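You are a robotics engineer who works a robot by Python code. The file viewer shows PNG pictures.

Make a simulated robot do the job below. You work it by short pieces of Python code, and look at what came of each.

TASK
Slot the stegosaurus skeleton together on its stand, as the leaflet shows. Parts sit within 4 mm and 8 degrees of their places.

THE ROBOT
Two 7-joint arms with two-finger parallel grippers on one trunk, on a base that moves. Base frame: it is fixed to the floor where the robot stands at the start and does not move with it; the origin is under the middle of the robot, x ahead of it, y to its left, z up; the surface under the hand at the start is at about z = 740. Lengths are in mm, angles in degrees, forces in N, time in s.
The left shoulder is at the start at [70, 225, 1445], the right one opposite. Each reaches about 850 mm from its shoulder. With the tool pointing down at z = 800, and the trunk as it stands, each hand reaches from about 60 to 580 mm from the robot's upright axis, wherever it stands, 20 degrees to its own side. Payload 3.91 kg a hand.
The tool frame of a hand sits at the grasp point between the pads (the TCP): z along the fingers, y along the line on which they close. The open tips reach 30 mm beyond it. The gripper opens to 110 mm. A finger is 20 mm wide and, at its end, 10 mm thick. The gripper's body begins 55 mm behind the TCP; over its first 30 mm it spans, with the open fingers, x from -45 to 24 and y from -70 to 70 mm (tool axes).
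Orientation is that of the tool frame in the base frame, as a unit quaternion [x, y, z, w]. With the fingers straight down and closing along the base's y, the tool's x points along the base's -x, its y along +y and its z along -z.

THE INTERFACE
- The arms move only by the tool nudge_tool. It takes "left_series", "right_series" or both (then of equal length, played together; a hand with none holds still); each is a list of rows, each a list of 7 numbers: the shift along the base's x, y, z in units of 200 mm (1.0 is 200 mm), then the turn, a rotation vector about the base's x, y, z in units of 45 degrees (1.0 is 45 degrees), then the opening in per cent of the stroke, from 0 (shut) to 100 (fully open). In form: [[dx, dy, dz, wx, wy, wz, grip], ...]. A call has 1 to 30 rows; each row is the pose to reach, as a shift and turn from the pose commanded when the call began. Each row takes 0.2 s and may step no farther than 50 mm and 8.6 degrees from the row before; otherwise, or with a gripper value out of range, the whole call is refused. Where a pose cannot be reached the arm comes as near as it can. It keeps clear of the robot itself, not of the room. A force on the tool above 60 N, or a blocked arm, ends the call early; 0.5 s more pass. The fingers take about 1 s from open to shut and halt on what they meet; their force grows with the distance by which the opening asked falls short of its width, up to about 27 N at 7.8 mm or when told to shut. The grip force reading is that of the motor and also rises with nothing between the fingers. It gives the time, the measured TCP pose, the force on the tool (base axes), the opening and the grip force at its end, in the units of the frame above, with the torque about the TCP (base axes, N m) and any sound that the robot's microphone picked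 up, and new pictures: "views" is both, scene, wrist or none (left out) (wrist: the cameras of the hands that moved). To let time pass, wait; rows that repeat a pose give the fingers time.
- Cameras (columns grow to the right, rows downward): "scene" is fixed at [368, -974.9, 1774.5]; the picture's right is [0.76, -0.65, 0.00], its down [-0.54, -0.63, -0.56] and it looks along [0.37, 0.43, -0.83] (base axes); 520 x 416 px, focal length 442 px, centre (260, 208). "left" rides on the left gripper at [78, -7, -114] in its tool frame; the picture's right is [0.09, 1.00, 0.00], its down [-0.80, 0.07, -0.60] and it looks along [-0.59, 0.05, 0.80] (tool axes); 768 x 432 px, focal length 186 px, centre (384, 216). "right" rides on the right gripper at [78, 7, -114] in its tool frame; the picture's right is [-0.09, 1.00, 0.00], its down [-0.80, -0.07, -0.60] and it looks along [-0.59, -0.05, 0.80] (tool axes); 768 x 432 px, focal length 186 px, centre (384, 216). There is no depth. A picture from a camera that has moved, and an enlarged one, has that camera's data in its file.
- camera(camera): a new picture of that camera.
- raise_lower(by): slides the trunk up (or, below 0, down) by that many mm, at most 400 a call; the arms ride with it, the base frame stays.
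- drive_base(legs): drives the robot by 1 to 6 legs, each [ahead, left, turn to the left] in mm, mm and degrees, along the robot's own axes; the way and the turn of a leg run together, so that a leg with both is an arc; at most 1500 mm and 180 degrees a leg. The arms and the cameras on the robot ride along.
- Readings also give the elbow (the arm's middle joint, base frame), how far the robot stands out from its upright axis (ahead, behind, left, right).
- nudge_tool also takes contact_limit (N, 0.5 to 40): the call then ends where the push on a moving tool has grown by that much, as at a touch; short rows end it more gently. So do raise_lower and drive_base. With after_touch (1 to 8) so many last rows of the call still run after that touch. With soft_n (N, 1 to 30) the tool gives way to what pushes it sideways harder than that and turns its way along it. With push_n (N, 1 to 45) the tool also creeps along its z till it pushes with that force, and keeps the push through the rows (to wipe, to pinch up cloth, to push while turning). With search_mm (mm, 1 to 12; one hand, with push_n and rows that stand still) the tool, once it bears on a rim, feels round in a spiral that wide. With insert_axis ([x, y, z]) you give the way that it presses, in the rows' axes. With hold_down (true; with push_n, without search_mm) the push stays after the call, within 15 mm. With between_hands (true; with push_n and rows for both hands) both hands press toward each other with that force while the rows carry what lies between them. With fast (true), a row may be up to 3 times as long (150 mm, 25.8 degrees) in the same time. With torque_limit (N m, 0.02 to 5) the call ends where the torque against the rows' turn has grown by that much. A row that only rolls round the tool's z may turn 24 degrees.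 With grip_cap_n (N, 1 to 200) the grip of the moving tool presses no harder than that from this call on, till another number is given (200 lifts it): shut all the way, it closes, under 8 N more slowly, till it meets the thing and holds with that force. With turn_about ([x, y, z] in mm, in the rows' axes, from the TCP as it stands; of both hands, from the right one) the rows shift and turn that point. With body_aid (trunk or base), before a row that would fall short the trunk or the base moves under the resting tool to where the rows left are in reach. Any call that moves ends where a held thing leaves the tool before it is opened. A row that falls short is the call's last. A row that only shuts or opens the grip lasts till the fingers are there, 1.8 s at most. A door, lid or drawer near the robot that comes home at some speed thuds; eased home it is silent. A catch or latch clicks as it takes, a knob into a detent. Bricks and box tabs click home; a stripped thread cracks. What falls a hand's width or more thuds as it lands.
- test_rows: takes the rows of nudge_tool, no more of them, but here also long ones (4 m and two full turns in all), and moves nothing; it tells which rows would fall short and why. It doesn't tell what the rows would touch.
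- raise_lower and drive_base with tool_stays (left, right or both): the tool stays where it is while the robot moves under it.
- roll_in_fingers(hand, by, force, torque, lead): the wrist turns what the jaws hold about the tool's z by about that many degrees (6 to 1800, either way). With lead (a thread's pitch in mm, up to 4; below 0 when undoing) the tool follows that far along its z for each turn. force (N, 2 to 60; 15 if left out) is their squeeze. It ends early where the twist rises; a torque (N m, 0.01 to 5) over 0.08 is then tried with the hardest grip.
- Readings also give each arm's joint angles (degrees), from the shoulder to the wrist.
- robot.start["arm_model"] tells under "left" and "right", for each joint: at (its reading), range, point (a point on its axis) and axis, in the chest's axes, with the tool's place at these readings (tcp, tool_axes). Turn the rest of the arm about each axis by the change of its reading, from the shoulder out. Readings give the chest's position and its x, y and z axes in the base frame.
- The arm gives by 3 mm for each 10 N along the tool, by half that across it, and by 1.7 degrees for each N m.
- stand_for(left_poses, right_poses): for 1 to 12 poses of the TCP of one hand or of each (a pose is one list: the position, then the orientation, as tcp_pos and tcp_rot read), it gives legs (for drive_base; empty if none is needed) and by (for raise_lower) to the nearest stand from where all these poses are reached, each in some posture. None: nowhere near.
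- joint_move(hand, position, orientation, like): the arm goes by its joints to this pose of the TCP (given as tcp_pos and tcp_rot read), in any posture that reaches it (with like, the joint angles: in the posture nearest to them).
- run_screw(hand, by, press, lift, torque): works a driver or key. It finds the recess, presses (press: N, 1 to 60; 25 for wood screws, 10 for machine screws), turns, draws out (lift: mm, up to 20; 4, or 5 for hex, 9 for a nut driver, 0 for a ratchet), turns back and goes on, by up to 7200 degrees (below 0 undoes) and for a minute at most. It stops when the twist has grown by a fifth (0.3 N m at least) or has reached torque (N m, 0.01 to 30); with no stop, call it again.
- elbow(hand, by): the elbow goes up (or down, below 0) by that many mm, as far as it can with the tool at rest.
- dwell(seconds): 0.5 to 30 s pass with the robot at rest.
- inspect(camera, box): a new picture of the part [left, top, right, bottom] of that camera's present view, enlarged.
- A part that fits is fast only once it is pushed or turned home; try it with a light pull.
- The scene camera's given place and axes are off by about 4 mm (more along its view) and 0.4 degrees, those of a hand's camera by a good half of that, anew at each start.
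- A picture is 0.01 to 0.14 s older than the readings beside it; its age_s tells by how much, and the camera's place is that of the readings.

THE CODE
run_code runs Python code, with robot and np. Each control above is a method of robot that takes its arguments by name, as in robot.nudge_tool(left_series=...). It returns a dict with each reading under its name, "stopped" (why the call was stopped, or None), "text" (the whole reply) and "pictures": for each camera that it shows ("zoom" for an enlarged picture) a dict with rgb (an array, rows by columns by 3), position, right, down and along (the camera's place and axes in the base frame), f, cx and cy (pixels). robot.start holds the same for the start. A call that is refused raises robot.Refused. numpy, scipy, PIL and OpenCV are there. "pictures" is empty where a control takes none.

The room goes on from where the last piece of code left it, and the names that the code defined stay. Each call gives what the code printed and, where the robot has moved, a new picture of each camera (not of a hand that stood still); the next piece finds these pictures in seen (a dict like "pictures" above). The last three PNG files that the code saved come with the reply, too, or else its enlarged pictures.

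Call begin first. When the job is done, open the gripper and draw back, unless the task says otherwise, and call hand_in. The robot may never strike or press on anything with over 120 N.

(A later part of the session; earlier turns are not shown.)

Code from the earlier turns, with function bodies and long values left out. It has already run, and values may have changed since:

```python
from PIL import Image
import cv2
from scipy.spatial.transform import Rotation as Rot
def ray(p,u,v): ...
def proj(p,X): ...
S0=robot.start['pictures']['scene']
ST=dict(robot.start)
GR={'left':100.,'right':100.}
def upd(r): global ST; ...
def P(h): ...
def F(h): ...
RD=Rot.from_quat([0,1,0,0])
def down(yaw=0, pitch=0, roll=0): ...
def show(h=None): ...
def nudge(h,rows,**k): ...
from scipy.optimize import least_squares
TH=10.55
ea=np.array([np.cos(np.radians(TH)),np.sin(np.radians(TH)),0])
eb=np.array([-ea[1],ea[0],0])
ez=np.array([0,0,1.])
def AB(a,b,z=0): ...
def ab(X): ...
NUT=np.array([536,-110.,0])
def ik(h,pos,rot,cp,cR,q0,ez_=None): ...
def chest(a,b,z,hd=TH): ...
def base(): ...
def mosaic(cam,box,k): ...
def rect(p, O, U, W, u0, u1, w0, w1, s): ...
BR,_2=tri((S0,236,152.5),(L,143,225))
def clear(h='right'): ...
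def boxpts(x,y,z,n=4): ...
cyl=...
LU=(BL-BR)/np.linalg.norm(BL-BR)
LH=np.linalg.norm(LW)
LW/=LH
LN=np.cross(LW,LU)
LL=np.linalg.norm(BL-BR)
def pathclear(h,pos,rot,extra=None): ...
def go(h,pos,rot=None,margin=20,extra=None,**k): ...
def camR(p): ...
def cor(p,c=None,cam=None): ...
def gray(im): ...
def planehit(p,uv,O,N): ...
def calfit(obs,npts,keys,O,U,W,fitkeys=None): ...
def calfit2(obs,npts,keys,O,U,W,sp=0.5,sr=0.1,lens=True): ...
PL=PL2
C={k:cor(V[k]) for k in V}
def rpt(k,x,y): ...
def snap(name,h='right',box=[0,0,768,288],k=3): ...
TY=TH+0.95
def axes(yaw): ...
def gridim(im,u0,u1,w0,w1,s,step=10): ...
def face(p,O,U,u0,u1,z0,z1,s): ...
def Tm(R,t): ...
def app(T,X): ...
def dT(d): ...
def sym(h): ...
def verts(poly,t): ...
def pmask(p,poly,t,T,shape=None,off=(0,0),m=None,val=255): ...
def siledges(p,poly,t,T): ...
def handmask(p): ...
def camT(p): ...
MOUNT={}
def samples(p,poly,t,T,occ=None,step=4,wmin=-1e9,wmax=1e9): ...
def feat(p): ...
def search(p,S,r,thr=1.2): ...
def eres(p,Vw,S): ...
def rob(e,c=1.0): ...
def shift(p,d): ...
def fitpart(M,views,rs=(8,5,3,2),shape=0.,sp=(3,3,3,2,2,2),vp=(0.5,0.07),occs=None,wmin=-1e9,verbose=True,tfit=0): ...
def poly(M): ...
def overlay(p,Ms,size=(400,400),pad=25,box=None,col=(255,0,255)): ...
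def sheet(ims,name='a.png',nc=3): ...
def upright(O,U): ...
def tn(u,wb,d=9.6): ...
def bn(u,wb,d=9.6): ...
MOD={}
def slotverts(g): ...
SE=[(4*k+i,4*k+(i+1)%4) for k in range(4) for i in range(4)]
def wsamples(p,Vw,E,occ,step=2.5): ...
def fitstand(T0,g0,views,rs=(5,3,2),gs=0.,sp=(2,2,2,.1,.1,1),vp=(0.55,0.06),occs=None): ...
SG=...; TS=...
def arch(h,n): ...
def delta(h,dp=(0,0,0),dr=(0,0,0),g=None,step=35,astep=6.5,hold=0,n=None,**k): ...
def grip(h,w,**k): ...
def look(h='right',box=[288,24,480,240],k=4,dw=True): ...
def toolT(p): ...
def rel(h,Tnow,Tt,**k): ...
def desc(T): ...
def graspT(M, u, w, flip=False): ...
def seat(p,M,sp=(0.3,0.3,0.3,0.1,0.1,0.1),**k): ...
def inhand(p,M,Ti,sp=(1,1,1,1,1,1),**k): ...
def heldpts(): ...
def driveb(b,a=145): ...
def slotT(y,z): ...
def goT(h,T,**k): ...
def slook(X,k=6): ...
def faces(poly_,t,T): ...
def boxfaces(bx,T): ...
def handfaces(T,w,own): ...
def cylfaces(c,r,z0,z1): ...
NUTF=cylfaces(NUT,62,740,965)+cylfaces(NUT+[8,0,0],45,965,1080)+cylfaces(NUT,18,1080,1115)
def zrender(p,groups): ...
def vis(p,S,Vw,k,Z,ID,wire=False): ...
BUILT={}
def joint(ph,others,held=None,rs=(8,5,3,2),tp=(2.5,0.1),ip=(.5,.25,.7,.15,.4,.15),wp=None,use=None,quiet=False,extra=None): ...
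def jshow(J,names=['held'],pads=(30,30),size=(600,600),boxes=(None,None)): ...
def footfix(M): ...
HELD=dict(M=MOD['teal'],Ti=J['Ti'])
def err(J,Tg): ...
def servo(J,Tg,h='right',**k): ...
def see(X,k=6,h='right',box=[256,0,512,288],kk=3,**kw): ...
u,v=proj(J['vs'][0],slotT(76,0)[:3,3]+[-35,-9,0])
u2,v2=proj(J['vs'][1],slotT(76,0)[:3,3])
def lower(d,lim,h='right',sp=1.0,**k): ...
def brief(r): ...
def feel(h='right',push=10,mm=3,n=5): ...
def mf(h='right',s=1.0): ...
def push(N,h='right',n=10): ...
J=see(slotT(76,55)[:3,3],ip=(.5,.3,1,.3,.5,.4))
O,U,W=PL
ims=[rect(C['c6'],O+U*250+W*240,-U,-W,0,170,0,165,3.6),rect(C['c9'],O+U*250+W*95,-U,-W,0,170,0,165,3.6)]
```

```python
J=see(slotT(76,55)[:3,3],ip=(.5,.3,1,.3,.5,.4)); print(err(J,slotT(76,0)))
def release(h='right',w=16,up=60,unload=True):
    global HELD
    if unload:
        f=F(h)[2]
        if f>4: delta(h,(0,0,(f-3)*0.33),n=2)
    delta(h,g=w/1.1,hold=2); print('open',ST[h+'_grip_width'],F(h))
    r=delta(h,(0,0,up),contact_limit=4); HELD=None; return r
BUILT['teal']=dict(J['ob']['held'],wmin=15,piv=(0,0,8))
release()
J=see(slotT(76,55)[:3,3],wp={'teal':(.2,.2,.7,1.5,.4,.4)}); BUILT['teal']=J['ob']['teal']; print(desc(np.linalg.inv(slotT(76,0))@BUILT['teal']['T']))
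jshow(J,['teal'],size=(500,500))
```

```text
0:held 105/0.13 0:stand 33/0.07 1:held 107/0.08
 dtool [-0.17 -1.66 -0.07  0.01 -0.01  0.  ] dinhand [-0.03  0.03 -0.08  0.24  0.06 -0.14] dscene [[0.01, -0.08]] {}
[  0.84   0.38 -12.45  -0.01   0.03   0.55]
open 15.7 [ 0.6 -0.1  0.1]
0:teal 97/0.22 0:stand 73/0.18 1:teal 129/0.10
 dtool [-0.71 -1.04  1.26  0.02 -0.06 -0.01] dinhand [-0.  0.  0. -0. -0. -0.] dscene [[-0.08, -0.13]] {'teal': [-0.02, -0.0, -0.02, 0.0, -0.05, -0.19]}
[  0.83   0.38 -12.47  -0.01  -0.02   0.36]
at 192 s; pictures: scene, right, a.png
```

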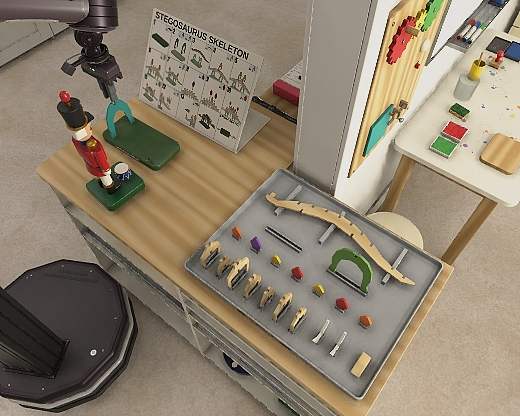

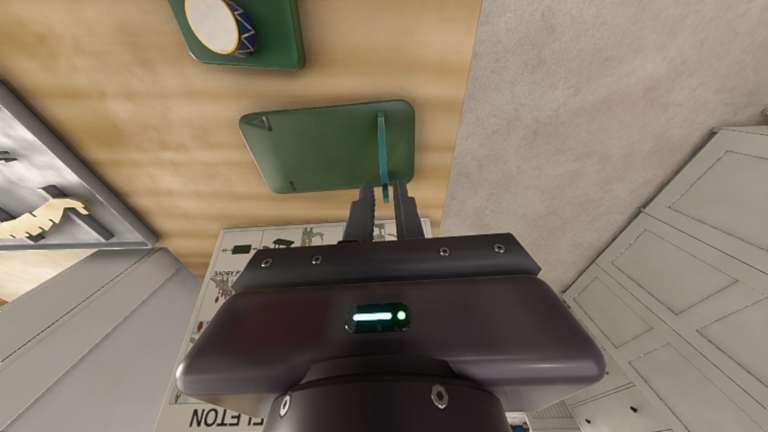

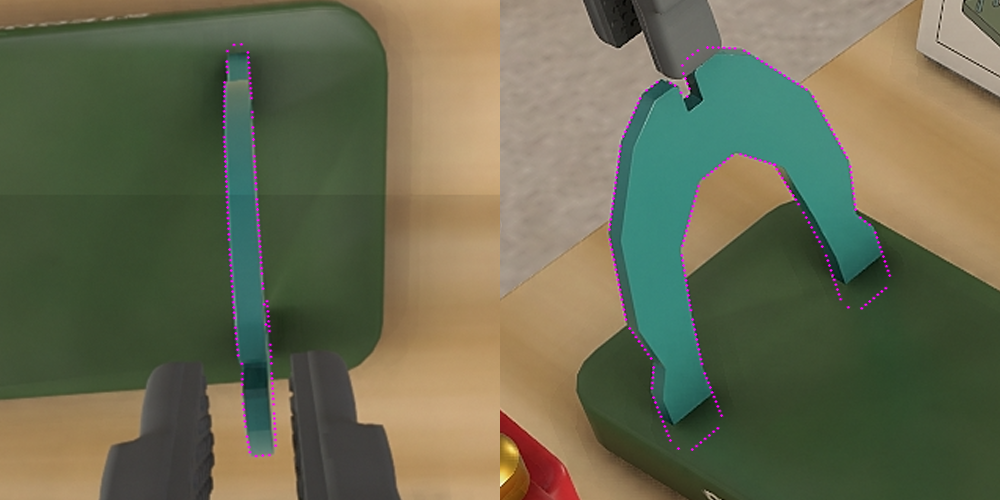

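```python
def joint(ph,others,held=None,rs=(8,5,3,2),tp=(2.5,0.1),ip=(.5,.25,.7,.15,.4,.15),wp=None,use=None,quiet=False,extra=None,st=(0.3,0.1),commit=True):
    global TS
    h=ph['cam']; T0=toolT(ph); views=[ph]+others; W_=dict(BUILT); W_.update(extra or {}); names=list(W_); wp=wp or {}
    for p in views: feat(p)
    free=[n for n in names if n in wp]; no=len(others)
    op=[[.05,.05,.05,.002,.002,.005] if p['cam']=='scene' else [2,2,2,.15,.15,.15] for p in others]
    pr=np.r_[[tp[0]]*3,[tp[1]]*3,ip,st[0],st[0],st[1],np.ravel(op),np.array([wp[n] for n in free]).ravel()]; x=np.zeros(len(pr)); o2=15+6*no
    TS0=TS.copy(); TSi=np.linalg.inv(TS0)
    def un(x):
        Tt=T0@dT(x[:6]); q=dict(ph); Tc=Tt@MOUNT[h]; q['position']=Tc[:3,3]; q['right'],q['down'],q['along']=Tc[:3,:3].T
        Ts=TS0@dT([x[12],x[13],0,0,0,x[14]]); D=Ts@TSi
        vs=[q]+[shift(p,x[15+6*i:21+6*i]) for i,p in enumerate(others)]; ob={n:dict(W_[n],T=D@W_[n]['T']) for n in names}
        for i,n in enumerate(free):
            c=dT([*W_[n].get('piv',(0,0,0)),0,0,0]); ob[n]['T']=ob[n]['T']@c@dT(x[o2+6*i:o2+6+6*i])@np.linalg.inv(c)
        Ti=None
        if held:
            Ti=dT(x[6:12])@held['Ti']; ob['held']=dict(held['M'],T=Tt@Ti)
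        return Tt,Ti,vs,ob,Ts
    for r in rs:
        Tt,Ti,vs,ob,Ts=un(x); Ss=[]; SV=app(Ts,slotverts(SG))
        for vi,p in enumerate(vs):
            gr=[(k,faces(poly(M),M['t'],M['T'])) for k,M in enumerate(ob.values())]+[(100,handfaces(Tt,ph['w'],vi==0)),(101,NUTF)]
            if vi and p['cam']!='scene': gr.append((102,handfaces(toolT(p),p['w'],True)))
            Z,ID=zrender(p,gr)
            for k,(n,M) in enumerate(ob.items()):
                if use is not None and n not in use and n!='held': continue
                S=samples(p,poly(M),M['t'],M['T'],wmin=M.get('wmin',-1e9) if n!='held' else -1e9); S=vis(p,S,app(M['T'],verts(poly(M),M['t'])),k,Z,ID)
                if len(S): S=search(p,S,r)
                if len(S): Ss.append((vi,n,S))
            if use is None or 'stand' in use:
                S=vis(p,wsamples(p,SV,SE,np.zeros(Z.shape,'uint8')),SV,-5,Z,ID,True)
                if len(S) and 'teal' in BUILT: S=S[S[:,0]>=8]
                if len(S) and 'green' in BUILT: S=S[S[:,0]<8]
                if len(S): S=search(p,S,r,0.8)
                if len(S): Ss.append((vi,'stand',S))
        def parts(y):
            Tt,Ti,vs,ob,Ts=un(y*pr); VV={n:app(M['T'],verts(poly(M),M['t'])) for n,M in ob.items()}; VV['stand']=app(Ts,slotverts(SG))
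            return [eres(vs[vi],VV[n],S) for vi,n,S in Ss]
        s=least_squares(lambda y:np.r_[rob(np.concatenate(parts(y)),max(0.5,r/4))/0.7,y],x/pr,max_nfev=10); x=s.x*pr
    Tt,Ti,vs,ob,Ts=un(x)
    if not quiet:
        print(' '.join('%d:%s %d/%.2f'%(vi,n,len(S),np.median(abs(e))) for (vi,n,S),e in zip(Ss,parts(s.x))))
        print(' dtool',x[:3].round(2),'dinhand',x[6:12].round(2) if held else '','dstand',x[12:15].round(2),{n:x[o2+6*i:o2+6+6*i].round(2).tolist() for i,n in enumerate(free)})
    if commit:
        TS=Ts
        for n in BUILT: BUILT[n]=ob[n]
    return dict(Tt=Tt,Ti=Ti,vs=vs,ob=ob)
BUILT['teal']['T']=slotT(76,-12.6)
p=look(box=[256,0,512,288],k=3); s=slook(slotT(0,30)[:3,3],4)
J=joint(p,[s],wp={'teal':(.15,.1,.5,1,.2,.15)},st=(1,.5)); print(desc(np.linalg.inv(slotT(76,0))@BUILT['teal']['T']),desc(TS))
def travel(z=1050):
    x,y,h=base(); b=ab([x,y,0])[1]
    if P('right')[2]<z-60: go('right',np.r_[P('right')[:2],z-30],extra=heldpts())
    go('right',AB(690,b-70,z),extra=heldpts())
travel(1050); driveb(-750)
go('right',AB(694,-890,1000),down(TY+90)); show('right')
grip('right',20)
G=graspT(MOD['green'],0,136); goT('right',Tm(np.eye(3),[0,0,48])@G); show('right')
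p=look(); M,p2=seat(p,MOD['green'],wmin=14); G=graspT(M,0,136); print(desc(np.linalg.inv(toolT(p2))@G))
sheet([overlay(p2,[M],(500,500))],nc=1)
```

```text
0:teal 98/0.30 0:stand 72/0.17 1:teal 80/0.11 1:stand 32/0.10
 dtool [-0.25 -0.79  0.48] dinhand  dstand [-0.55 -0.21  0.02] {'teal': [0.01, 0.04, -0.26, -0.01, 0.01, 0.18]}
[  0.01   0.03 -12.86  -0.01   0.01   0.18] [699.9   -2.6  764.57   0.02  -0.03  14.38]
drive clear [ 72. 254. 149. 280.] 174
drive None [ 145.2 -749. ] 41.0
right [ 845.  -747.8 1003.4] ypr [101.77  -0.41   0.04] F [-0.6, -0.4, 0.0] T [-0.03, -0.01, 0.0] w 15.7 gf 0.0 elb [738.0, -982.8, 1399.5] J [65.5, 72.7, -94.7, 95.9, -62.2, -9.6, 50.2]
right [ 845.  -747.4  929.6] ypr [101.28   0.57  -0.02] F [-0.5, -0.8, 0.1] T [-0.02, -0.01, 0.03] w 19.6 gf 0.1 elb [744.5, -950.4, 1367.9] J [58.0, 65.0, -96.9, 85.0, -53.0, -10.4, 47.2]
n [180] med px [0.35] d [-0.09 -0.12 -0.08  0.23 -0.02 -0.1  -0.  ]
[ 0.62  1.29 48.7   0.28 -0.45 -0.16]
at 205 s; pictures: scene, right, left, a.png
```

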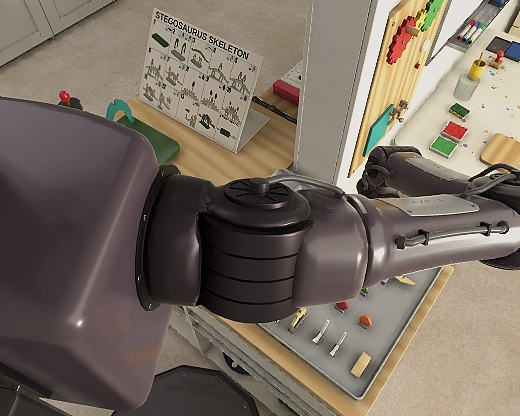

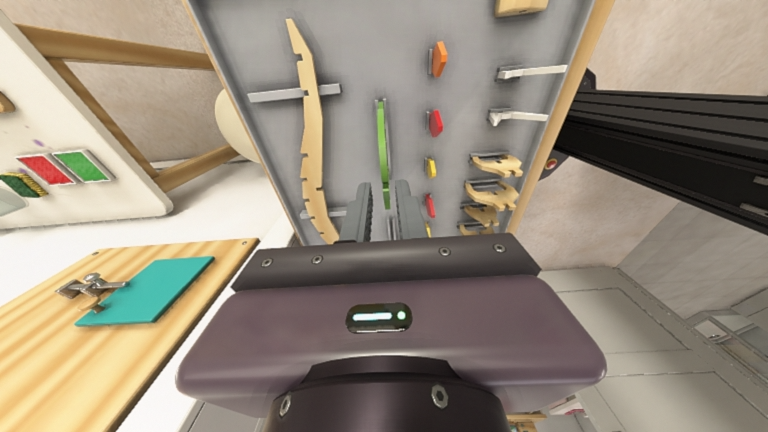

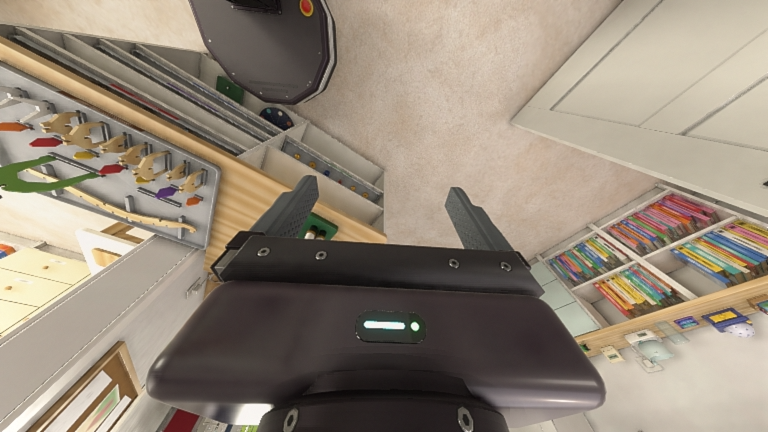

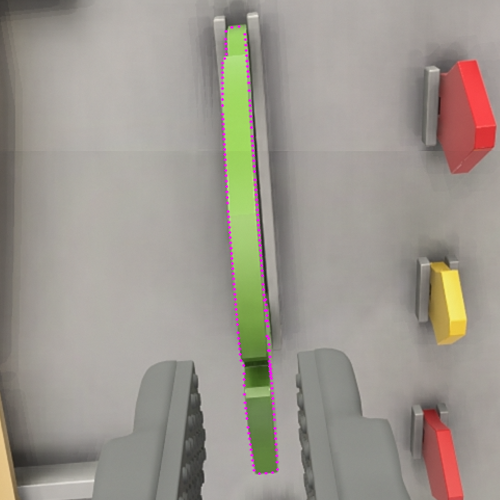

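```python
def pickup(M0,u,w,flip=False,lift=85,wmin=14,h='right',box=[288,24,480,240]):
    global HELD
    p=look(h,box=box); M,p2=seat(p,M0,wmin=wmin); G=graspT(M,u,w,flip); print('pre',desc(np.linalg.inv(toolT(p2))@G))
    r=rel(h,toolT(p2),G,contact_limit=4)
    if r['stopped']: raise Exception('touched on the way down')
    p=look(h,box=box); M,p2=seat(p,M0,wmin=wmin); G=graspT(M,u,w,flip); e=desc(np.linalg.inv(toolT(p2))@G); print('at',e)
    if abs(e[1])>0.5 or abs(e[0])>1.5 or abs(e[2])>1.0:
        rel(h,toolT(p2),G); p=look(h,box=box); M,p2=seat(p,M0,wmin=wmin); G=graspT(M,u,w,flip); print('at',desc(np.linalg.inv(toolT(p2))@G))
    Gpre=np.linalg.inv(toolT(p2))@M['T']
    grip(h,0,hold=1); print('grip',ST[h+'_grip_width'],ST[h+'_grip_force'],F(h))
    r=delta(h,(0,0,20),contact_limit=6)
    if r['stopped']: raise Exception('stuck on lifting')
    delta(h,(0,0,lift-20))
    Gpre[1,3]=0.1
    p=look(h,box=box); M,Ti=inhand(p,M0,Gpre,sp=(.4,.4,.5,.3,.2,.4)); print('inhand',desc(Ti),'w',ST[h+'_grip_width'])
    HELD=dict(M=M0,Ti=Ti); return p,M
p,M=pickup(MOD['green'],0,136)
go('right',AB(690,-820,1070),down(29),extra=heldpts()); driveb(-100)
goT('right',slotT(-76,160)@np.linalg.inv(HELD['Ti'])); show('right')
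goT('right',slotT(-76,20)@np.linalg.inv(HELD['Ti'])); show('right'); print(clear())
J=see(slotT(-76,60)[:3,3],k=5,rs=(14,8,5,3,2)); print(err(J,slotT(-76,0))); jshow(J,pads=(60,60))
```

```text
n [180] med px [0.33] d [-0.1  -0.12 -0.1   0.23 -0.03 -0.11 -0.  ]
pre [ 0.5   1.27 48.77  0.28 -0.46 -0.16]
n [200] med px [0.25] d [ 0.19 -0.08  0.28 -0.1   0.01 -0.06  0.  ]
at [ 0.35  0.28 -2.28 -0.31 -0.22 -0.27]
n [188] med px [0.55] d [-0.64  0.12 -0.23  0.44 -0.13 -0.25 -0.  ]
at [-2.91 -0.04  2.05  0.33  0.63  0.49]
grip 5.9 27.0 [-0.2  0.4  1.6]
n [140] med px [0.24] d [ 1.2  -0.06  0.13 -0.43  0.17  0.79  0.  ]
inhand [ -0.2    0.17 137.9  179.9   -0.47  -0.73] w 5.9
drive clear [ 74. 173. 139. 190.] 186
drive None [ 150.6 -101.4] 40.1
right [ 716.6  -76.2 1064.8] ypr [14.14 -0.47  0.06] F [0.0, 0.2, -0.4] T [-0.01, -0.02, 0.0] w 5.9 gf 26.8 elb [624.1, -341.7, 1402.5] J [66.2, 70.9, -82.9, 102.2, -75.9, -11.0, 145.5]
right [717.7 -75.5 921.9] ypr [14.14 -0.41 -0.4 ] F [-0.2, -0.4, -0.6] T [0.0, 0.0, -0.01] w 5.9 gf 27.1 elb [628.2, -301.2, 1342.5] J [54.2, 59.6, -90.6, 83.9, -55.9, -14.6, 136.2]
137
0:teal 34/0.21 0:held 120/0.33 0:stand 35/0.10 1:teal 65/0.10 1:held 152/0.19 1:stand 46/0.15
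 dtool [-0.22 -1.6  -0.65] dinhand [ 1.06 -0.28 -0.4  -0.05 -0.14  0.2 ] dstand [0.   0.01 0.03] {}
[ 0.64  1.68 20.68  0.27  0.16 -0.27]
at 225 s; pictures: scene, right, left, a.png
```

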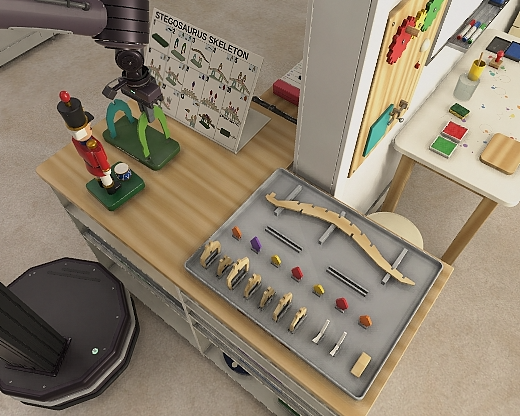

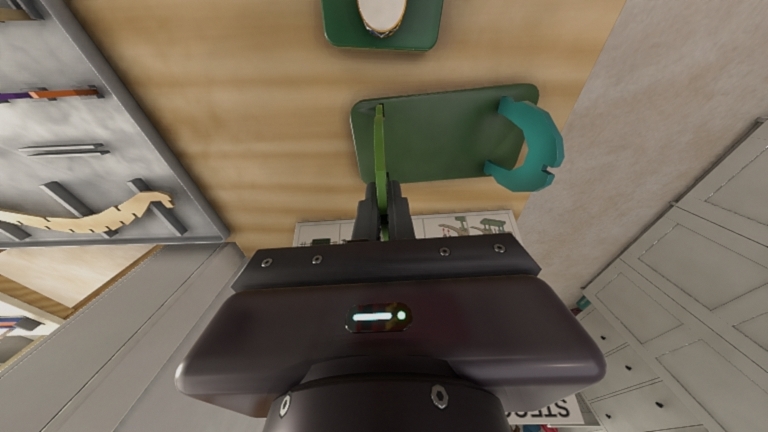

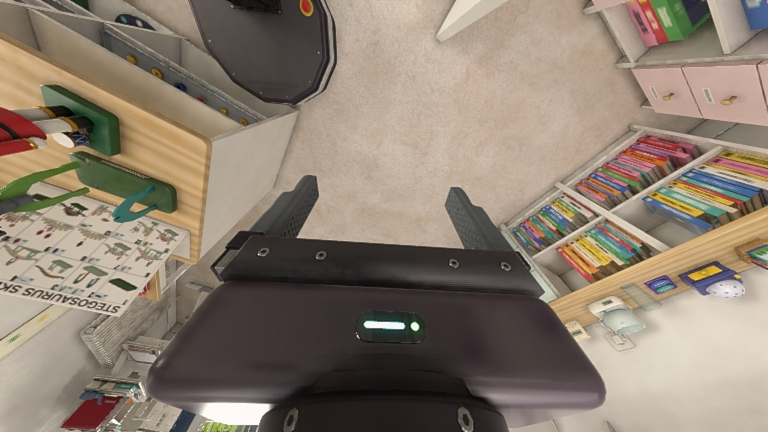

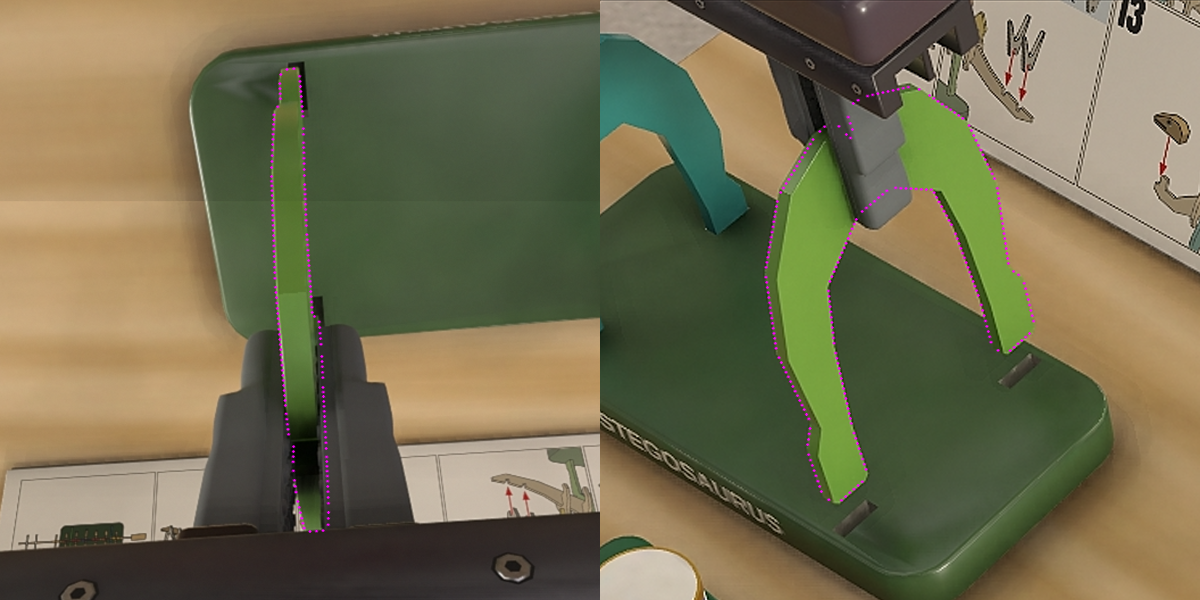

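```python
FL=Tm(np.diag([1,-1,-1.]),[0,0,0])
def inh(Ti): 
    F_=FL if Ti[0,0]>0 else Tm(np.diag([-1,1,-1.]),[0,0,0]); return desc(Ti@F_)
def padplane(Ti):
    F_=FL if Ti[0,0]>0 else Tm(np.diag([-1,1,-1.]),[0,0,0]); d=inh(Ti); return dT([d[0],0.05,d[2],0,d[4],0])@F_
print(inh(HELD['Ti']))
HELD['Ti']=padplane(HELD['Ti'])
J=joint(J['raw'][0],[J['raw'][1]],HELD,ip=(.5,.1,.7,.07,.4,.1)); HELD['Ti']=J['Ti']; print(inh(HELD['Ti']),err(J,slotT(-76,0)))
servo(J,slotT(-76,6))
IP=(.2,.05,.2,.04,.1,.05)
J=see(slotT(-76,55)[:3,3],k=5,ip=IP); print(inh(HELD['Ti']),err(J,slotT(-76,0)))
servo(J,slotT(-76,3.5))
J=see(slotT(-76,55)[:3,3],k=5,ip=IP); print(inh(HELD['Ti']),err(J,slotT(-76,0)))
def zshow(J,X,X2=None,r=(70,110),names=['held'],size=(600,600)):
    bs=[]
    for v,XX,rr in zip(J['vs'],(X,X if X2 is None else X2),r):
        u,w=proj(v,XX); bs.append([u-rr,w-rr,u+rr,w+rr])
    jshow(J,names,boxes=bs,size=size)
zshow(J,app(slotT(-76,0),[40,0,0]),slotT(-76,0)[:3,3])
```

```text
[  0.53   0.01 137.5   -0.15   0.33  -0.1 ]
0:teal 36/0.17 0:held 120/0.37 0:stand 34/0.12 1:teal 64/0.09 1:held 149/0.18 1:stand 46/0.14
 dtool [-0.52 -1.85 -0.11] dinhand [ 0.5  -0.32 -0.73 -0.08 -0.11 -0.06] dstand [ 0.02 -0.01  0.02] {}
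[  0.76  -0.08 136.77  -0.08   0.22  -0.06] [ 0.75  1.78 20.87  0.25  0.22 -0.27]
0:teal 30/0.20 0:held 121/0.32 0:stand 10/0.17 1:teal 51/0.15 1:held 148/0.17 1:stand 27/0.16
 dtool [ 1.03 -0.42 -0.04] dinhand [ 0.02 -0.02 -0.04  0.01 -0.01  0.  ] dstand [-0.09 -0.12 -0.03] {}
[  0.76  -0.12 136.73  -0.07   0.21  -0.06] [-0.68  0.05  5.89 -0.12 -0.17 -0.24]
0:teal 30/0.26 0:held 121/0.29 1:teal 47/0.11 1:held 149/0.15
 dtool [ 0.66 -2.42 -0.84] dinhand [-0.   -0.   -0.01 -0.    0.01  0.  ] dstand [-0.03  0.   -0.02] {}
[  0.79  -0.11 136.72  -0.08   0.22  -0.05] [ 0.98  0.34  4.42 -0.05 -0.17  0.3 ]
at 227 s; pictures: scene, right, a.png
```

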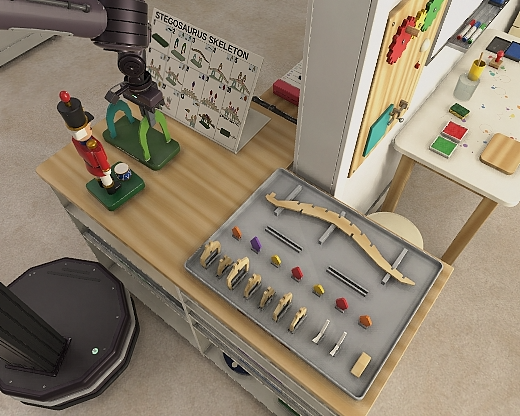

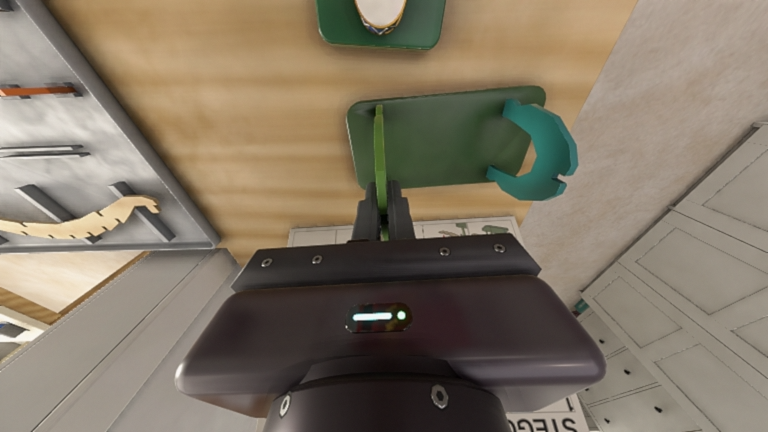

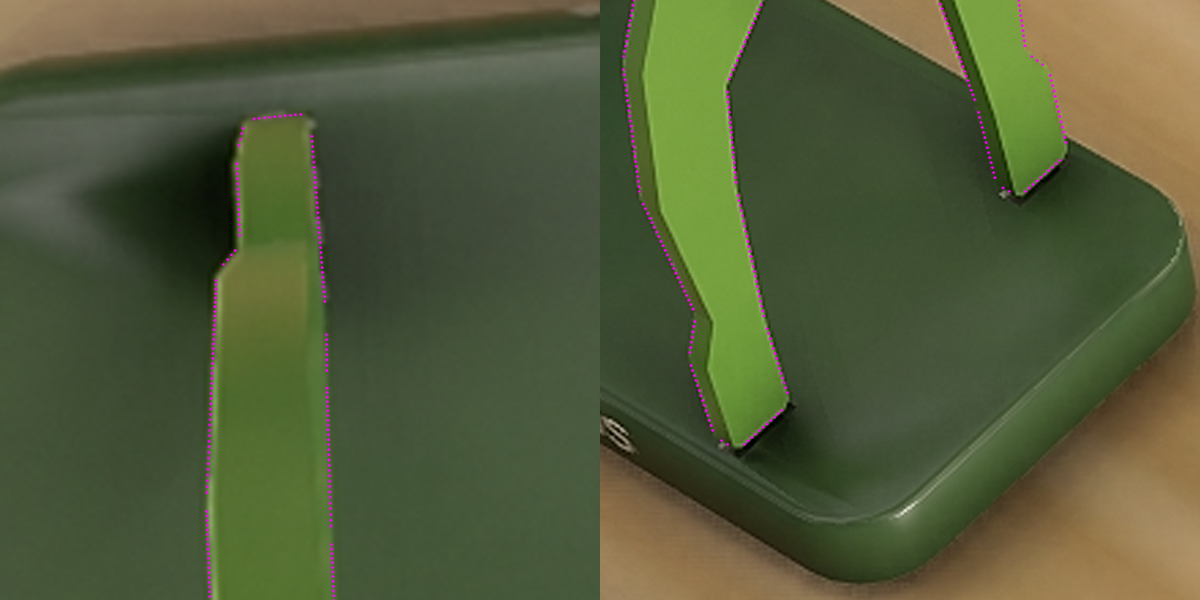

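```python
def servo(J,Tg,h='right',gain=1.0,**k):
    Tt=Tg@np.linalg.inv(J['Ti']); Tn=J['Tt']
    dp=Tt[:3,3]-Tn[:3,3]; dr=Rot.from_matrix(Tt[:3,:3]@Tn[:3,:3].T).as_rotvec(degrees=True)
    return delta(h,dp*gain,dr*gain,**k)
def align(J,Tg,z,X,tol=(0.4,0.15,0.15),it=5,k=5,**kw):
    for i in range(it):
        e=err(J,Tg)
        if abs(e[0])<tol[0] and abs(e[1])<tol[1] and abs(e[5])<tol[2] and abs(e[2]-z)<1.0 and abs(e[3:5]).max()<0.6: break
        servo(J,Tg@dT([0,0,z,0,0,0]),gain=1.0 if np.abs(e[:3]-[0,0,z]).max()>2.5 else 0.6,hold=1)
        J=see(X,k=k,ip=IP,quiet=True,**kw); print('err',err(J,Tg),'elb',ST['right_elbow'],F('right'))
    return J
J=align(J,slotT(-76,0),3.5,slotT(-76,55)[:3,3])
zshow(J,app(slotT(-76,0),[40,0,0]),slotT(-76,0)[:3,3],size=(400,400))
```

```text
err [-0.5   0.19  3.35  0.12  0.44  0.29] elb [628.1, -295.9, 1333.3] [-0.1 -0.4  0.2]
err [ 0.52 -0.16  3.99 -0.19  0.08 -0.19] elb [623.2, -294.2, 1334.1] [ 0.3  0.6 -0.2]
err [-0.   -0.56  3.76 -0.28  0.13 -0.16] elb [628.7, -293.1, 1336.5] [-0.2  0.3 -0.8]
err [-0.1   0.13  3.25  0.11 -0.42  0.3 ] elb [629.2, -291.6, 1335.7] [ 0.5  0.1 -0.3]
err [-0.13  0.47  3.08  0.29 -0.05 -0.03] elb [625.5, -292.7, 1332.6] [0.6 0.3 0.2]
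at 232 s; pictures: scene, a.png
```

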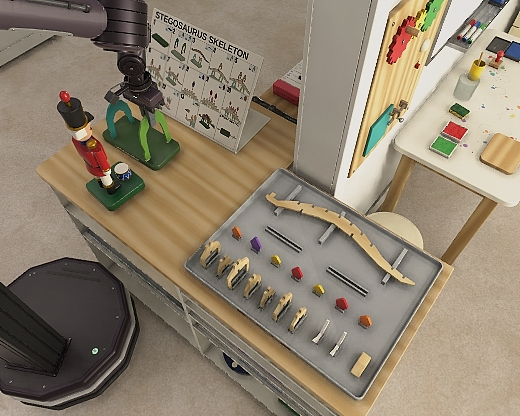

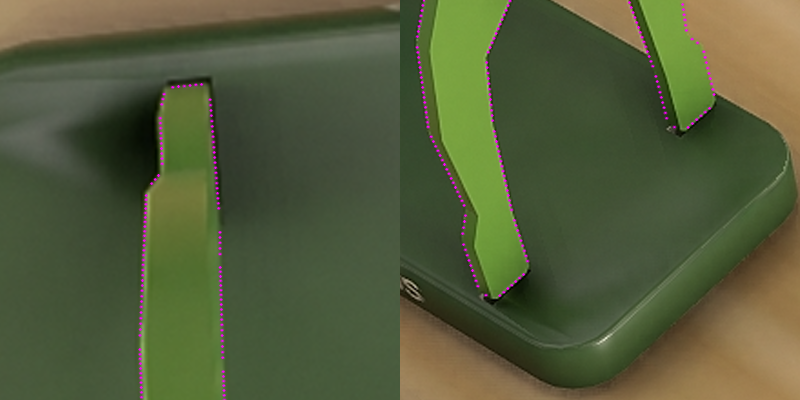

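```python
delta('right',TS[:3,:3]@[0,0.25,0],hold=0)
r=push(4,n=15)
J=see(slotT(-76,55)[:3,3],k=5,ip=(.3,.1,.4,.1,.3,.1)); print(err(J,slotT(-76,0)))
zshow(J,app(slotT(-76,0),[40,0,0]),slotT(-76,0)[:3,3],size=(400,400))
```

```text
['t: 235.5'] moved [-0.8  0.4 -1.7] F [-0.6 -0.5  3.2] [-0.02, 0.01, 0.0]
0:teal 27/0.24 0:held 121/0.26 1:teal 47/0.11 1:held 148/0.14
 dtool [-0.48 -1.74 -1.41] dinhand [ 0.04  0.01  0.02  0.02 -0.03 -0.02] dstand [-0.03 -0.01 -0.01] {}
[ 0.16 -0.09  2.94  0.33  0.03  0.03]
at 236 s; pictures: scene, a.png
```

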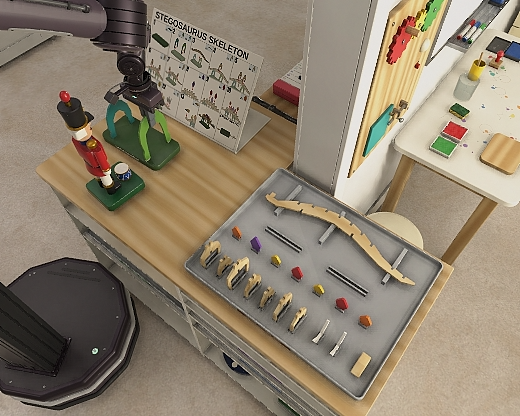

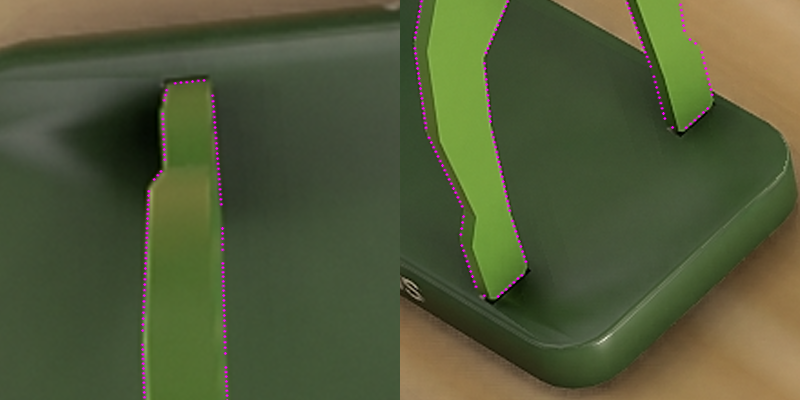

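```python
def wiggle(vec,N=3,h='right',rot=(0,0,0),n=24,cyc=1,vec2=(0,0,0)):
    z0=P(h).copy(); rows=[]
    for i in range(1,n+1):
        s=np.sin(2*np.pi*cyc*i/n); c=np.sin(4*np.pi*cyc*i/n)
        rows.append(list(np.r_[(np.array(vec)*s+np.array(vec2)*c)/200,np.array(rot)*c/45,GR[h]]))
    r=nudge(h,rows+[rows[-1]]*3,push_n=N); print(brief(r),'moved',(P(h)-z0).round(1),'F',F(h),ST[h+'_ft_torque']); return r
r=wiggle(TS[:3,1]*-1.3,N=3)
J=see(slotT(-76,55)[:3,3],k=5,ip=(.3,.1,.4,.1,.3,.1)); print(err(J,slotT(-76,0)))
zshow(J,app(slotT(-76,0),[40,0,0]),slotT(-76,0)[:3,3],size=(400,400))
```

```text
['t: 241.7'] moved [  0.2   0.6 -13.1] F [ 0.4 -0.2  0.7] [-0.03, -0.01, -0.02]
0:teal 18/0.12 0:held 119/0.31 1:teal 33/0.09 1:held 129/0.15
 dtool [-0.16 -1.8  -0.34] dinhand [ 0.11  0.02 -0.32  0.03 -0.11 -0.03] dstand [ 0.05  0.06 -0.01] {}
[ -0.2   -0.22 -10.69   0.18   0.14   0.06]
at 242 s; pictures: scene, right, a.png
```

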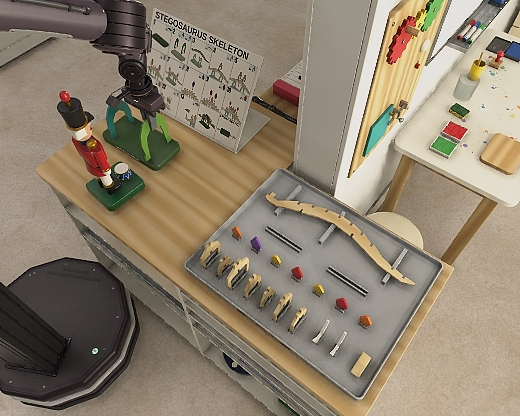

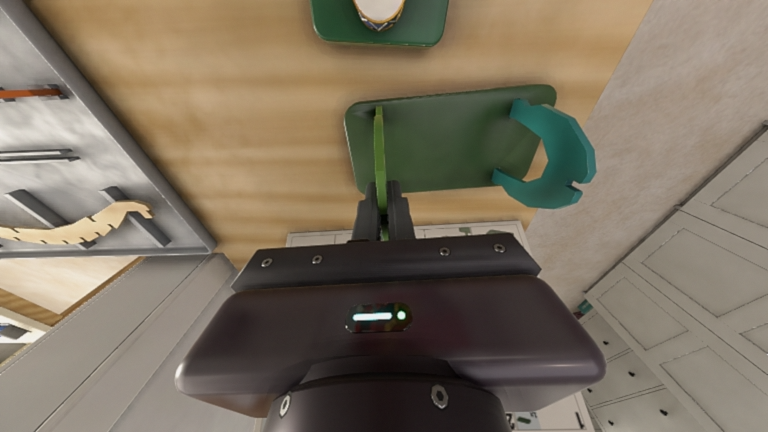

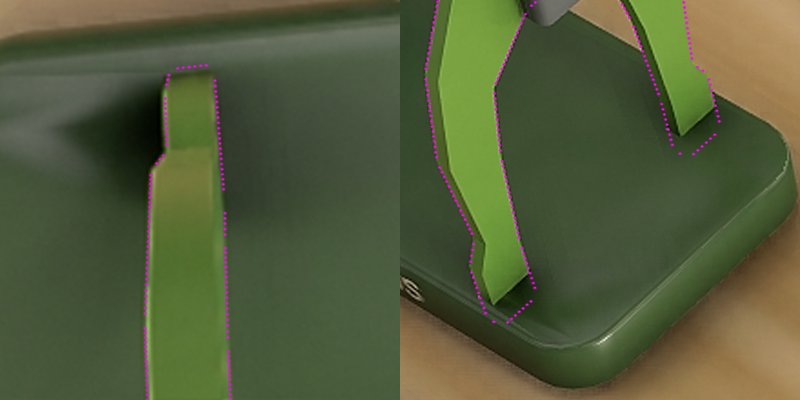

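```python
r=push(15,n=12)
J=see(slotT(-76,55)[:3,3],k=5,ip=(.3,.1,.6,.1,.3,.1)); print(err(J,slotT(-76,0)))
BUILT['green']=dict(J['ob']['held'],wmin=15,piv=(0,0,8))
release(up=60)
go('right',app(TS,[20,0,230]),down(14.35))
p=look(box=[128,0,640,288],k=3); s=cor(mosaic('scene',[85,85,215,189],4))
J=joint(p,[s],wp={'teal':(.15,.1,.5,1,.2,.15),'green':(.15,.1,.5,1,.2,.15)})
for n,y in(('teal',76),('green',-76)): print(n,desc(np.linalg.inv(slotT(y,0))@BUILT[n]['T']),app(np.linalg.inv(TS)@BUILT[n]['T'],[0,0,BUILT[n]['h'][0,1]]).round(2))
jshow(J,['teal','green'],size=(600,500))
```

```text
['t: 244.8'] moved [ 0.4  0.  -2.7] F [-2.2 -2.  13.4] [-0.18, 0.04, -0.03]
0:teal 15/0.09 0:held 119/0.30 0:stand 4/0.36 1:teal 30/0.08 1:held 126/0.16
 dtool [-0.07 -1.54 -0.11] dinhand [-0.06  0.04 -0.26  0.08 -0.1  -0.05] dstand [ 0.01 -0.02 -0.  ] {}
[ -0.36  -0.03 -13.22   0.52   0.16   0.1 ]
open 15.7 [ 0.9 -0.2  0. ]
0:teal 97/0.15 0:green 133/0.23 1:teal 86/0.09 1:green 112/0.16
 dtool [ 0.61 -1.48 -1.42] dinhand  dstand [-0.   -0.04 -0.03] {'teal': [0.01, 0.05, -0.13, 0.23, -0.06, -0.0], 'green': [-0.01, -0.05, -0.26, -0.55, -0.11, -0.08]}
teal [  0.02   0.12 -12.99   0.21  -0.05   0.18] [  0.07  76.32 102.71]
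green [ -0.36  -0.15 -13.48  -0.03   0.05   0.02] [  0.23 -75.92 120.91]
at 253 s; pictures: scene, right, a.png
```

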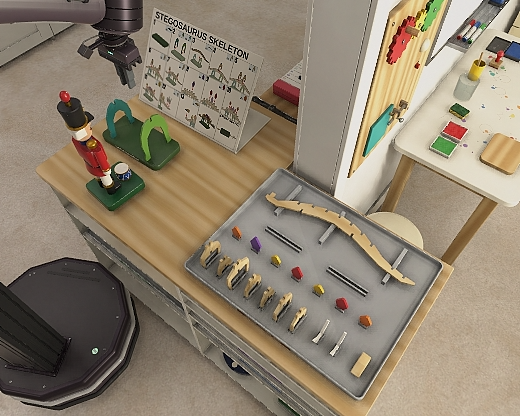

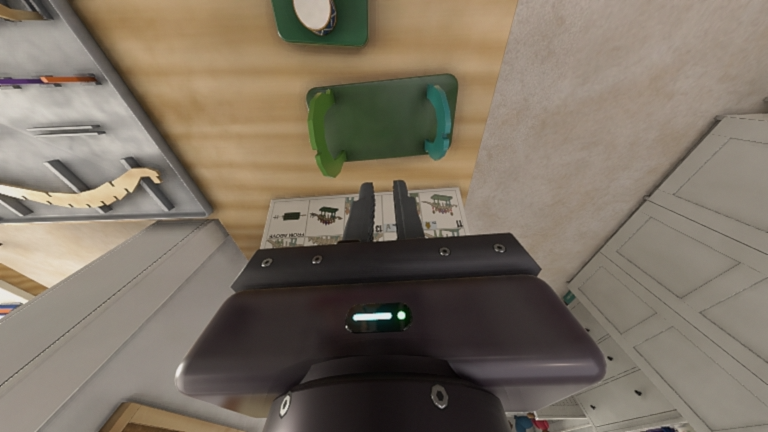

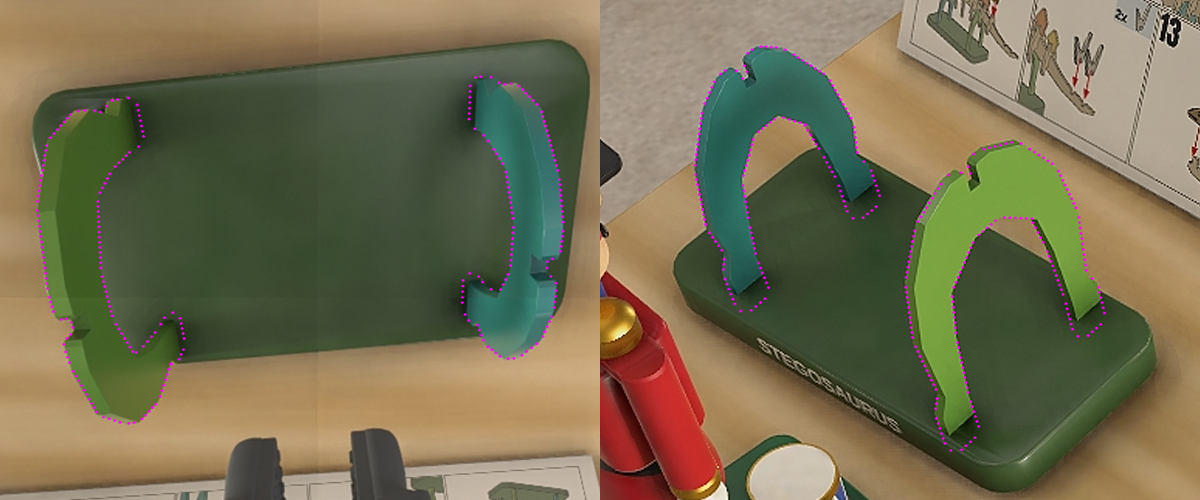

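```python
SPN=MOD['spine']; Ts=SPN['T']
print(desc(Ts),Ts[:3,:3].round(3))
h=SPN['h']; x_,y_=h[:,0],h[:,1]; cr=x_*np.roll(y_,-1)-np.roll(x_,-1)*y_; print('area',cr.sum()/2,'com',((x_+np.roll(x_,-1))*cr).sum()/3/cr.sum(),((y_+np.roll(y_,-1))*cr).sum()/3/cr.sum())
# edge grasp in spine frame: tool z = +y(local, down), tool x = along +u turned by -5 deg
a5=np.radians(-5.2); ex=np.array([np.cos(a5),0,np.sin(a5)]); ezl=np.array([0,1,0.]); 
GE=Tm(np.array([ex,np.cross(ezl,ex),ezl]).T,[19.5,-19.5,22.6])
Tp=Ts@GE; print('pick',ab(Tp[:3,3]),(Rot.from_matrix(Tp[:3,:3])*RD.inv()).as_euler('ZYX',degrees=True))
def ikT(h,T,ch,q0): return ik(h,T[:3,3],Rot.from_matrix(T[:3,:3]),*ch,np.array(q0,float))
for rb,dh,tz in ((-700,30,1245),(-650,30,1225),(-750,30,1225),(-650,15,1225)):
    q,e,pts=ikT('right',Tp,chest(145,rb,tz,TH+dh),[60,30,-80,55,-65,-15,40]); print(rb,dh,tz,q.round(),round(e,1),ab(pts[3]).round())
GF=Tm(np.diag([-1,1,-1.]),[-58,0,27])
for a_,z_,tz,ra in ((620,1000,1445,100),(640,1000,1345,100),(600,950,1345,100),(650,1050,1445,140)):
    Th=upright(AB(a_,-790,z_),-eb); ch=chest(ra,-770,tz,TH)
    q,e,pts=ikT('right',Th@GE,ch,[10,30,-30,80,-20,30,40]); print('R',q.round(),round(e,1),ab(pts[3]).round())
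    q,e,pts=ikT('left',Th@GF,ch,[55,50,-80,70,-65,-15,40]); print('L',q.round(),round(e,1),ab(pts[3]).round())
from scipy.spatial import cKDTree
HD2=np.vstack([boxpts((-45,24),(-70,70),(-115,-55),12),boxpts((40,105),(-35,35),(-140,-95),6),boxpts((-10,10),(-36,36),(-55,30),10),cyl])
print(cKDTree(app(GE,HD2)).query(app(GF,HD2))[0].min())
```

```text
[ 928.72 -613.91  763.13  -74.34   60.77  -60.73] [[ 0.199 -0.     0.98 ]
 [-0.98   0.     0.199]
 [-0.    -1.    -0.   ]]
area -11931.038724292996 com 15.265158164681052 0.8220812380947718
pick [ 823.54021059 -792.70884175  782.61596686] [96.28837717 -0.01109637  0.01873907]
-700 30 1245 [ 63.  44. -79.  46. -71.  -8.  33.] 0.0 [ 590. -926. 1144.]
-650 30 1225 [ 63.  52. -78.  52. -72.  -7.  32.] 0.0 [ 582. -916. 1137.]
-750 30 1225 [ 66.  38. -79.  44. -74. -10.  37.] 0.0 [ 597. -947. 1129.]
-650 15 1225 [  74.   16. -104.   18.  -69.   12.   26.] 0.0 [ 555. -838. 1140.]
R [ -3.   5. -50.  77.  51.  11. -70.] 0.0 [  165. -1007.  1145.]
L [ 68.  10. -84.  60. -81. -19.  47.] 0.0 [ 444. -511. 1337.]
R [ -2.   9. -49.  96.  50.  -2. -81.] 0.0 [  170. -1025.  1046.]
L [ 89.  10. -99.  67. -81.   2.  57.] 0.0 [ 464. -511. 1336.]
R [ -8.   8. -50.  92.  51.   6. -78.] 0.0 [  139. -1022.  1047.]
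L [ 79.  14. -94.  74. -81.  -8.  60.] 0.0 [ 456. -490. 1288.]
R [ -6.   8. -50.  90.  50.   6. -77.] 0.0 [  187. -1021.  1146.]
L [ 79.  13. -93.  71. -81.  -8.  58.] 0.0 [ 497. -496. 1388.]
4.725977247013089
at 253 s; pictures: none, as the robot has not moved
```

```python
GF=Tm(np.diag([1,-1,-1.]),[-58,0,27])
print(cKDTree(app(GE,HD2)).query(app(GF,HD2))[0].min())
travel(1050); driveb(-680)
go('right',AB(690,-830,1050),down(96.3)); grip('right',56)
r=upd(robot.raise_lower(by=-220)); print(r['stopped']); show()
```

```text
14.68794124793696
drive clear [ 68. 255. 159. 280.] 173
drive None [ 141.1 -679. ] 39.9
None
left [  90.  -136.1  956.5] ypr [39.73  0.22  0.08] F [-0.7, -0.3, 0.5] T [0.0, -0.05, -0.01] w 110.3 gf 0.0 elb [-32.2, -319.6, 1416.1] J [26.7, 137.9, -65.7, 130.6, -43.0, 15.5, 99.7]
right [ 829.9 -690.   831.5] ypr [96.49  0.49  0.03] F [-0.7, -0.3, -0.1] T [0.01, 0.0, -0.01] w 55.9 gf 0.2 elb [714.2, -933.4, 1186.0] J [67.3, 75.2, -87.7, 100.3, -71.8, -9.3, 56.9]
at 265 s; pictures: scene, right, left
```

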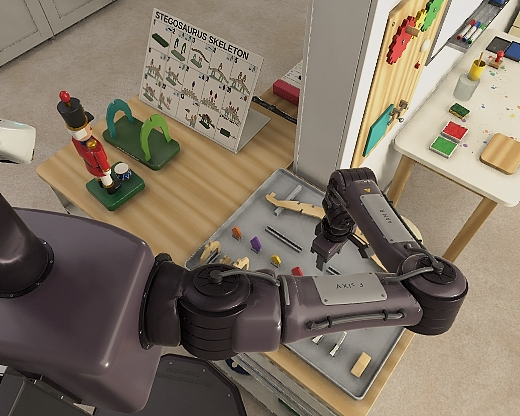

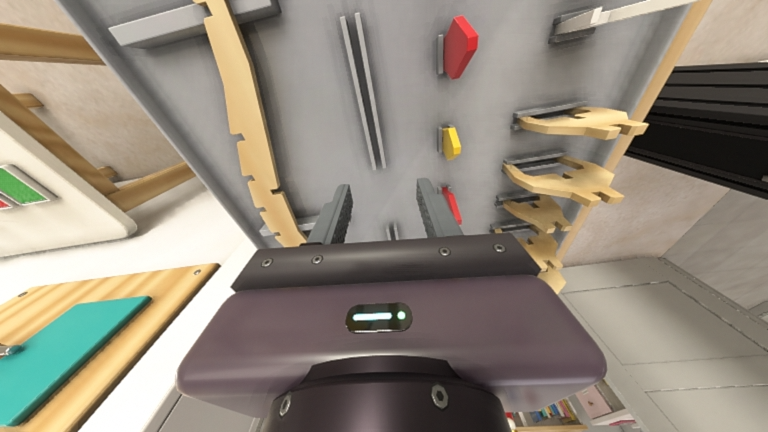

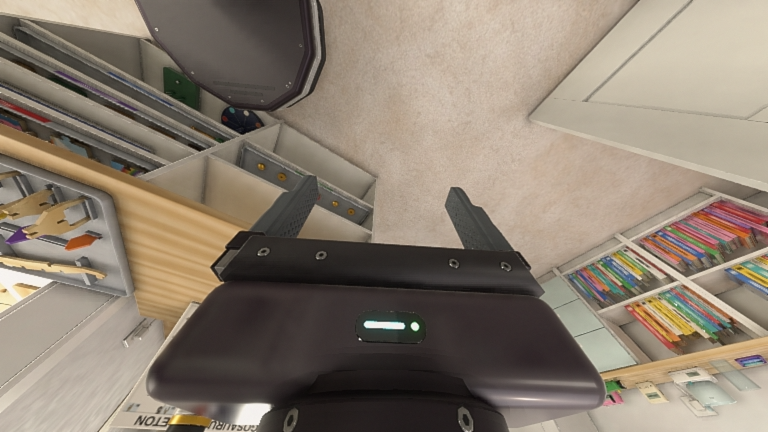

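```python
sp_=cor(mosaic('scene',[280,60,410,164],4))
ims=[cv2.resize(C['f1']['rgb'][:864,:1152],(768,576)),cv2.resize(S0['rgb'][0:240,260:420],(384,576),interpolation=cv2.INTER_CUBIC)]
Image.fromarray(np.hstack(ims)).save('a.png')
```

```text
at 265 s; pictures: a.png
```

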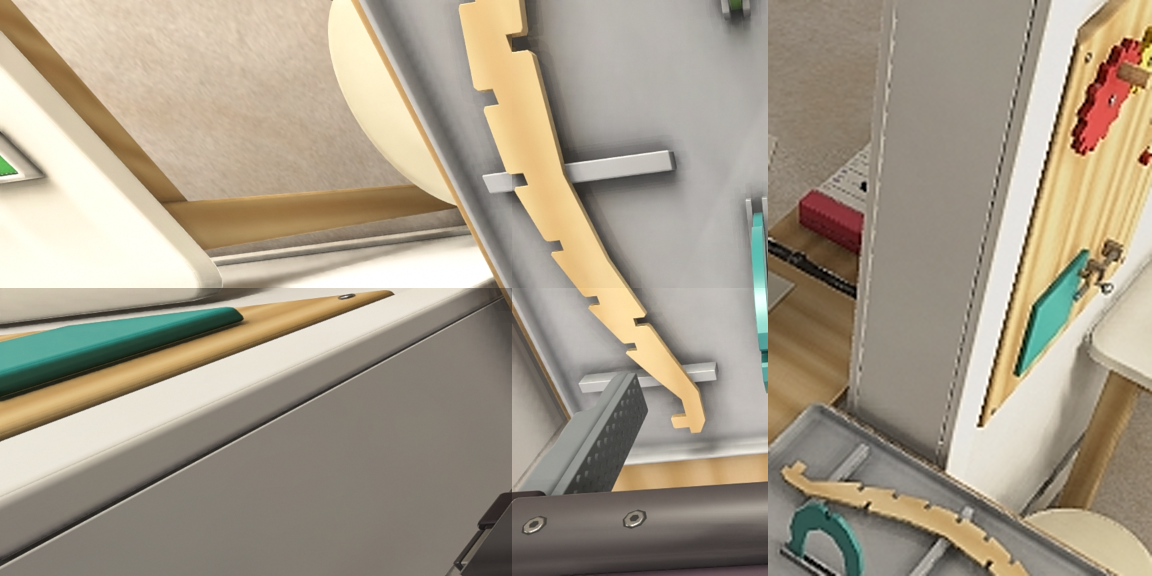

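```python
S0c=cor(S0,cam='scene')
def vplane(p,uv):
    o,d=ray(p,*uv); n=np.cross(d,ez); return n[:2]/np.linalg.norm(n[:2]),o[:2]
n1,o1=vplane(S0c,(260+(1000-768)/2.4,250/2.4)); n2,o2=vplane(C['f1'],(250*1.5,375*1.5))
X=np.linalg.solve([n1,n2],[n1@o1,n2@o2]); print(ab(np.r_[X,0]))
n1,o1=vplane(S0c,(260+(862-768)/2.4,250/2.4)); 
PIL=ab(np.r_[X,0])
def obst(X):
    r=np.linalg.norm(X[:,:2]-NUT[:2],axis=1)
    dn=np.minimum.reduce([np.hypot(np.maximum(r-R_,0),np.maximum(X[:,2]-zt,0)) for R_,zt in((58,960),(42,1080),(15,1115))]).min()
    d=X-BR; u=d@LU; w=d@LW
    dl=np.sqrt((u-np.clip(u,0,LL))**2+(w-np.clip(w,0,LH))**2+(d@LN)**2).min()
    a=X@ea;b=X@eb
    dp=np.hypot(np.maximum(PIL[0]-5-a,0),b-np.clip(b,PIL[1]-10,-540)).min()
    return np.array([dn,dl,dp,X[:,2].min()-740])
Tp=SPN['T']@GE; Th=Tm(np.eye(3),[0,0,45])@Tp
print(pathclear('right',Th[:3,3],Rot.from_matrix(Th[:3,:3])))
```

```text
[ 908.00925507 -716.14854022    0.        ]
[524.84549077 364.77172069  27.3878289   57.59113826]
at 265 s; pictures: none, as the robot has not moved
```

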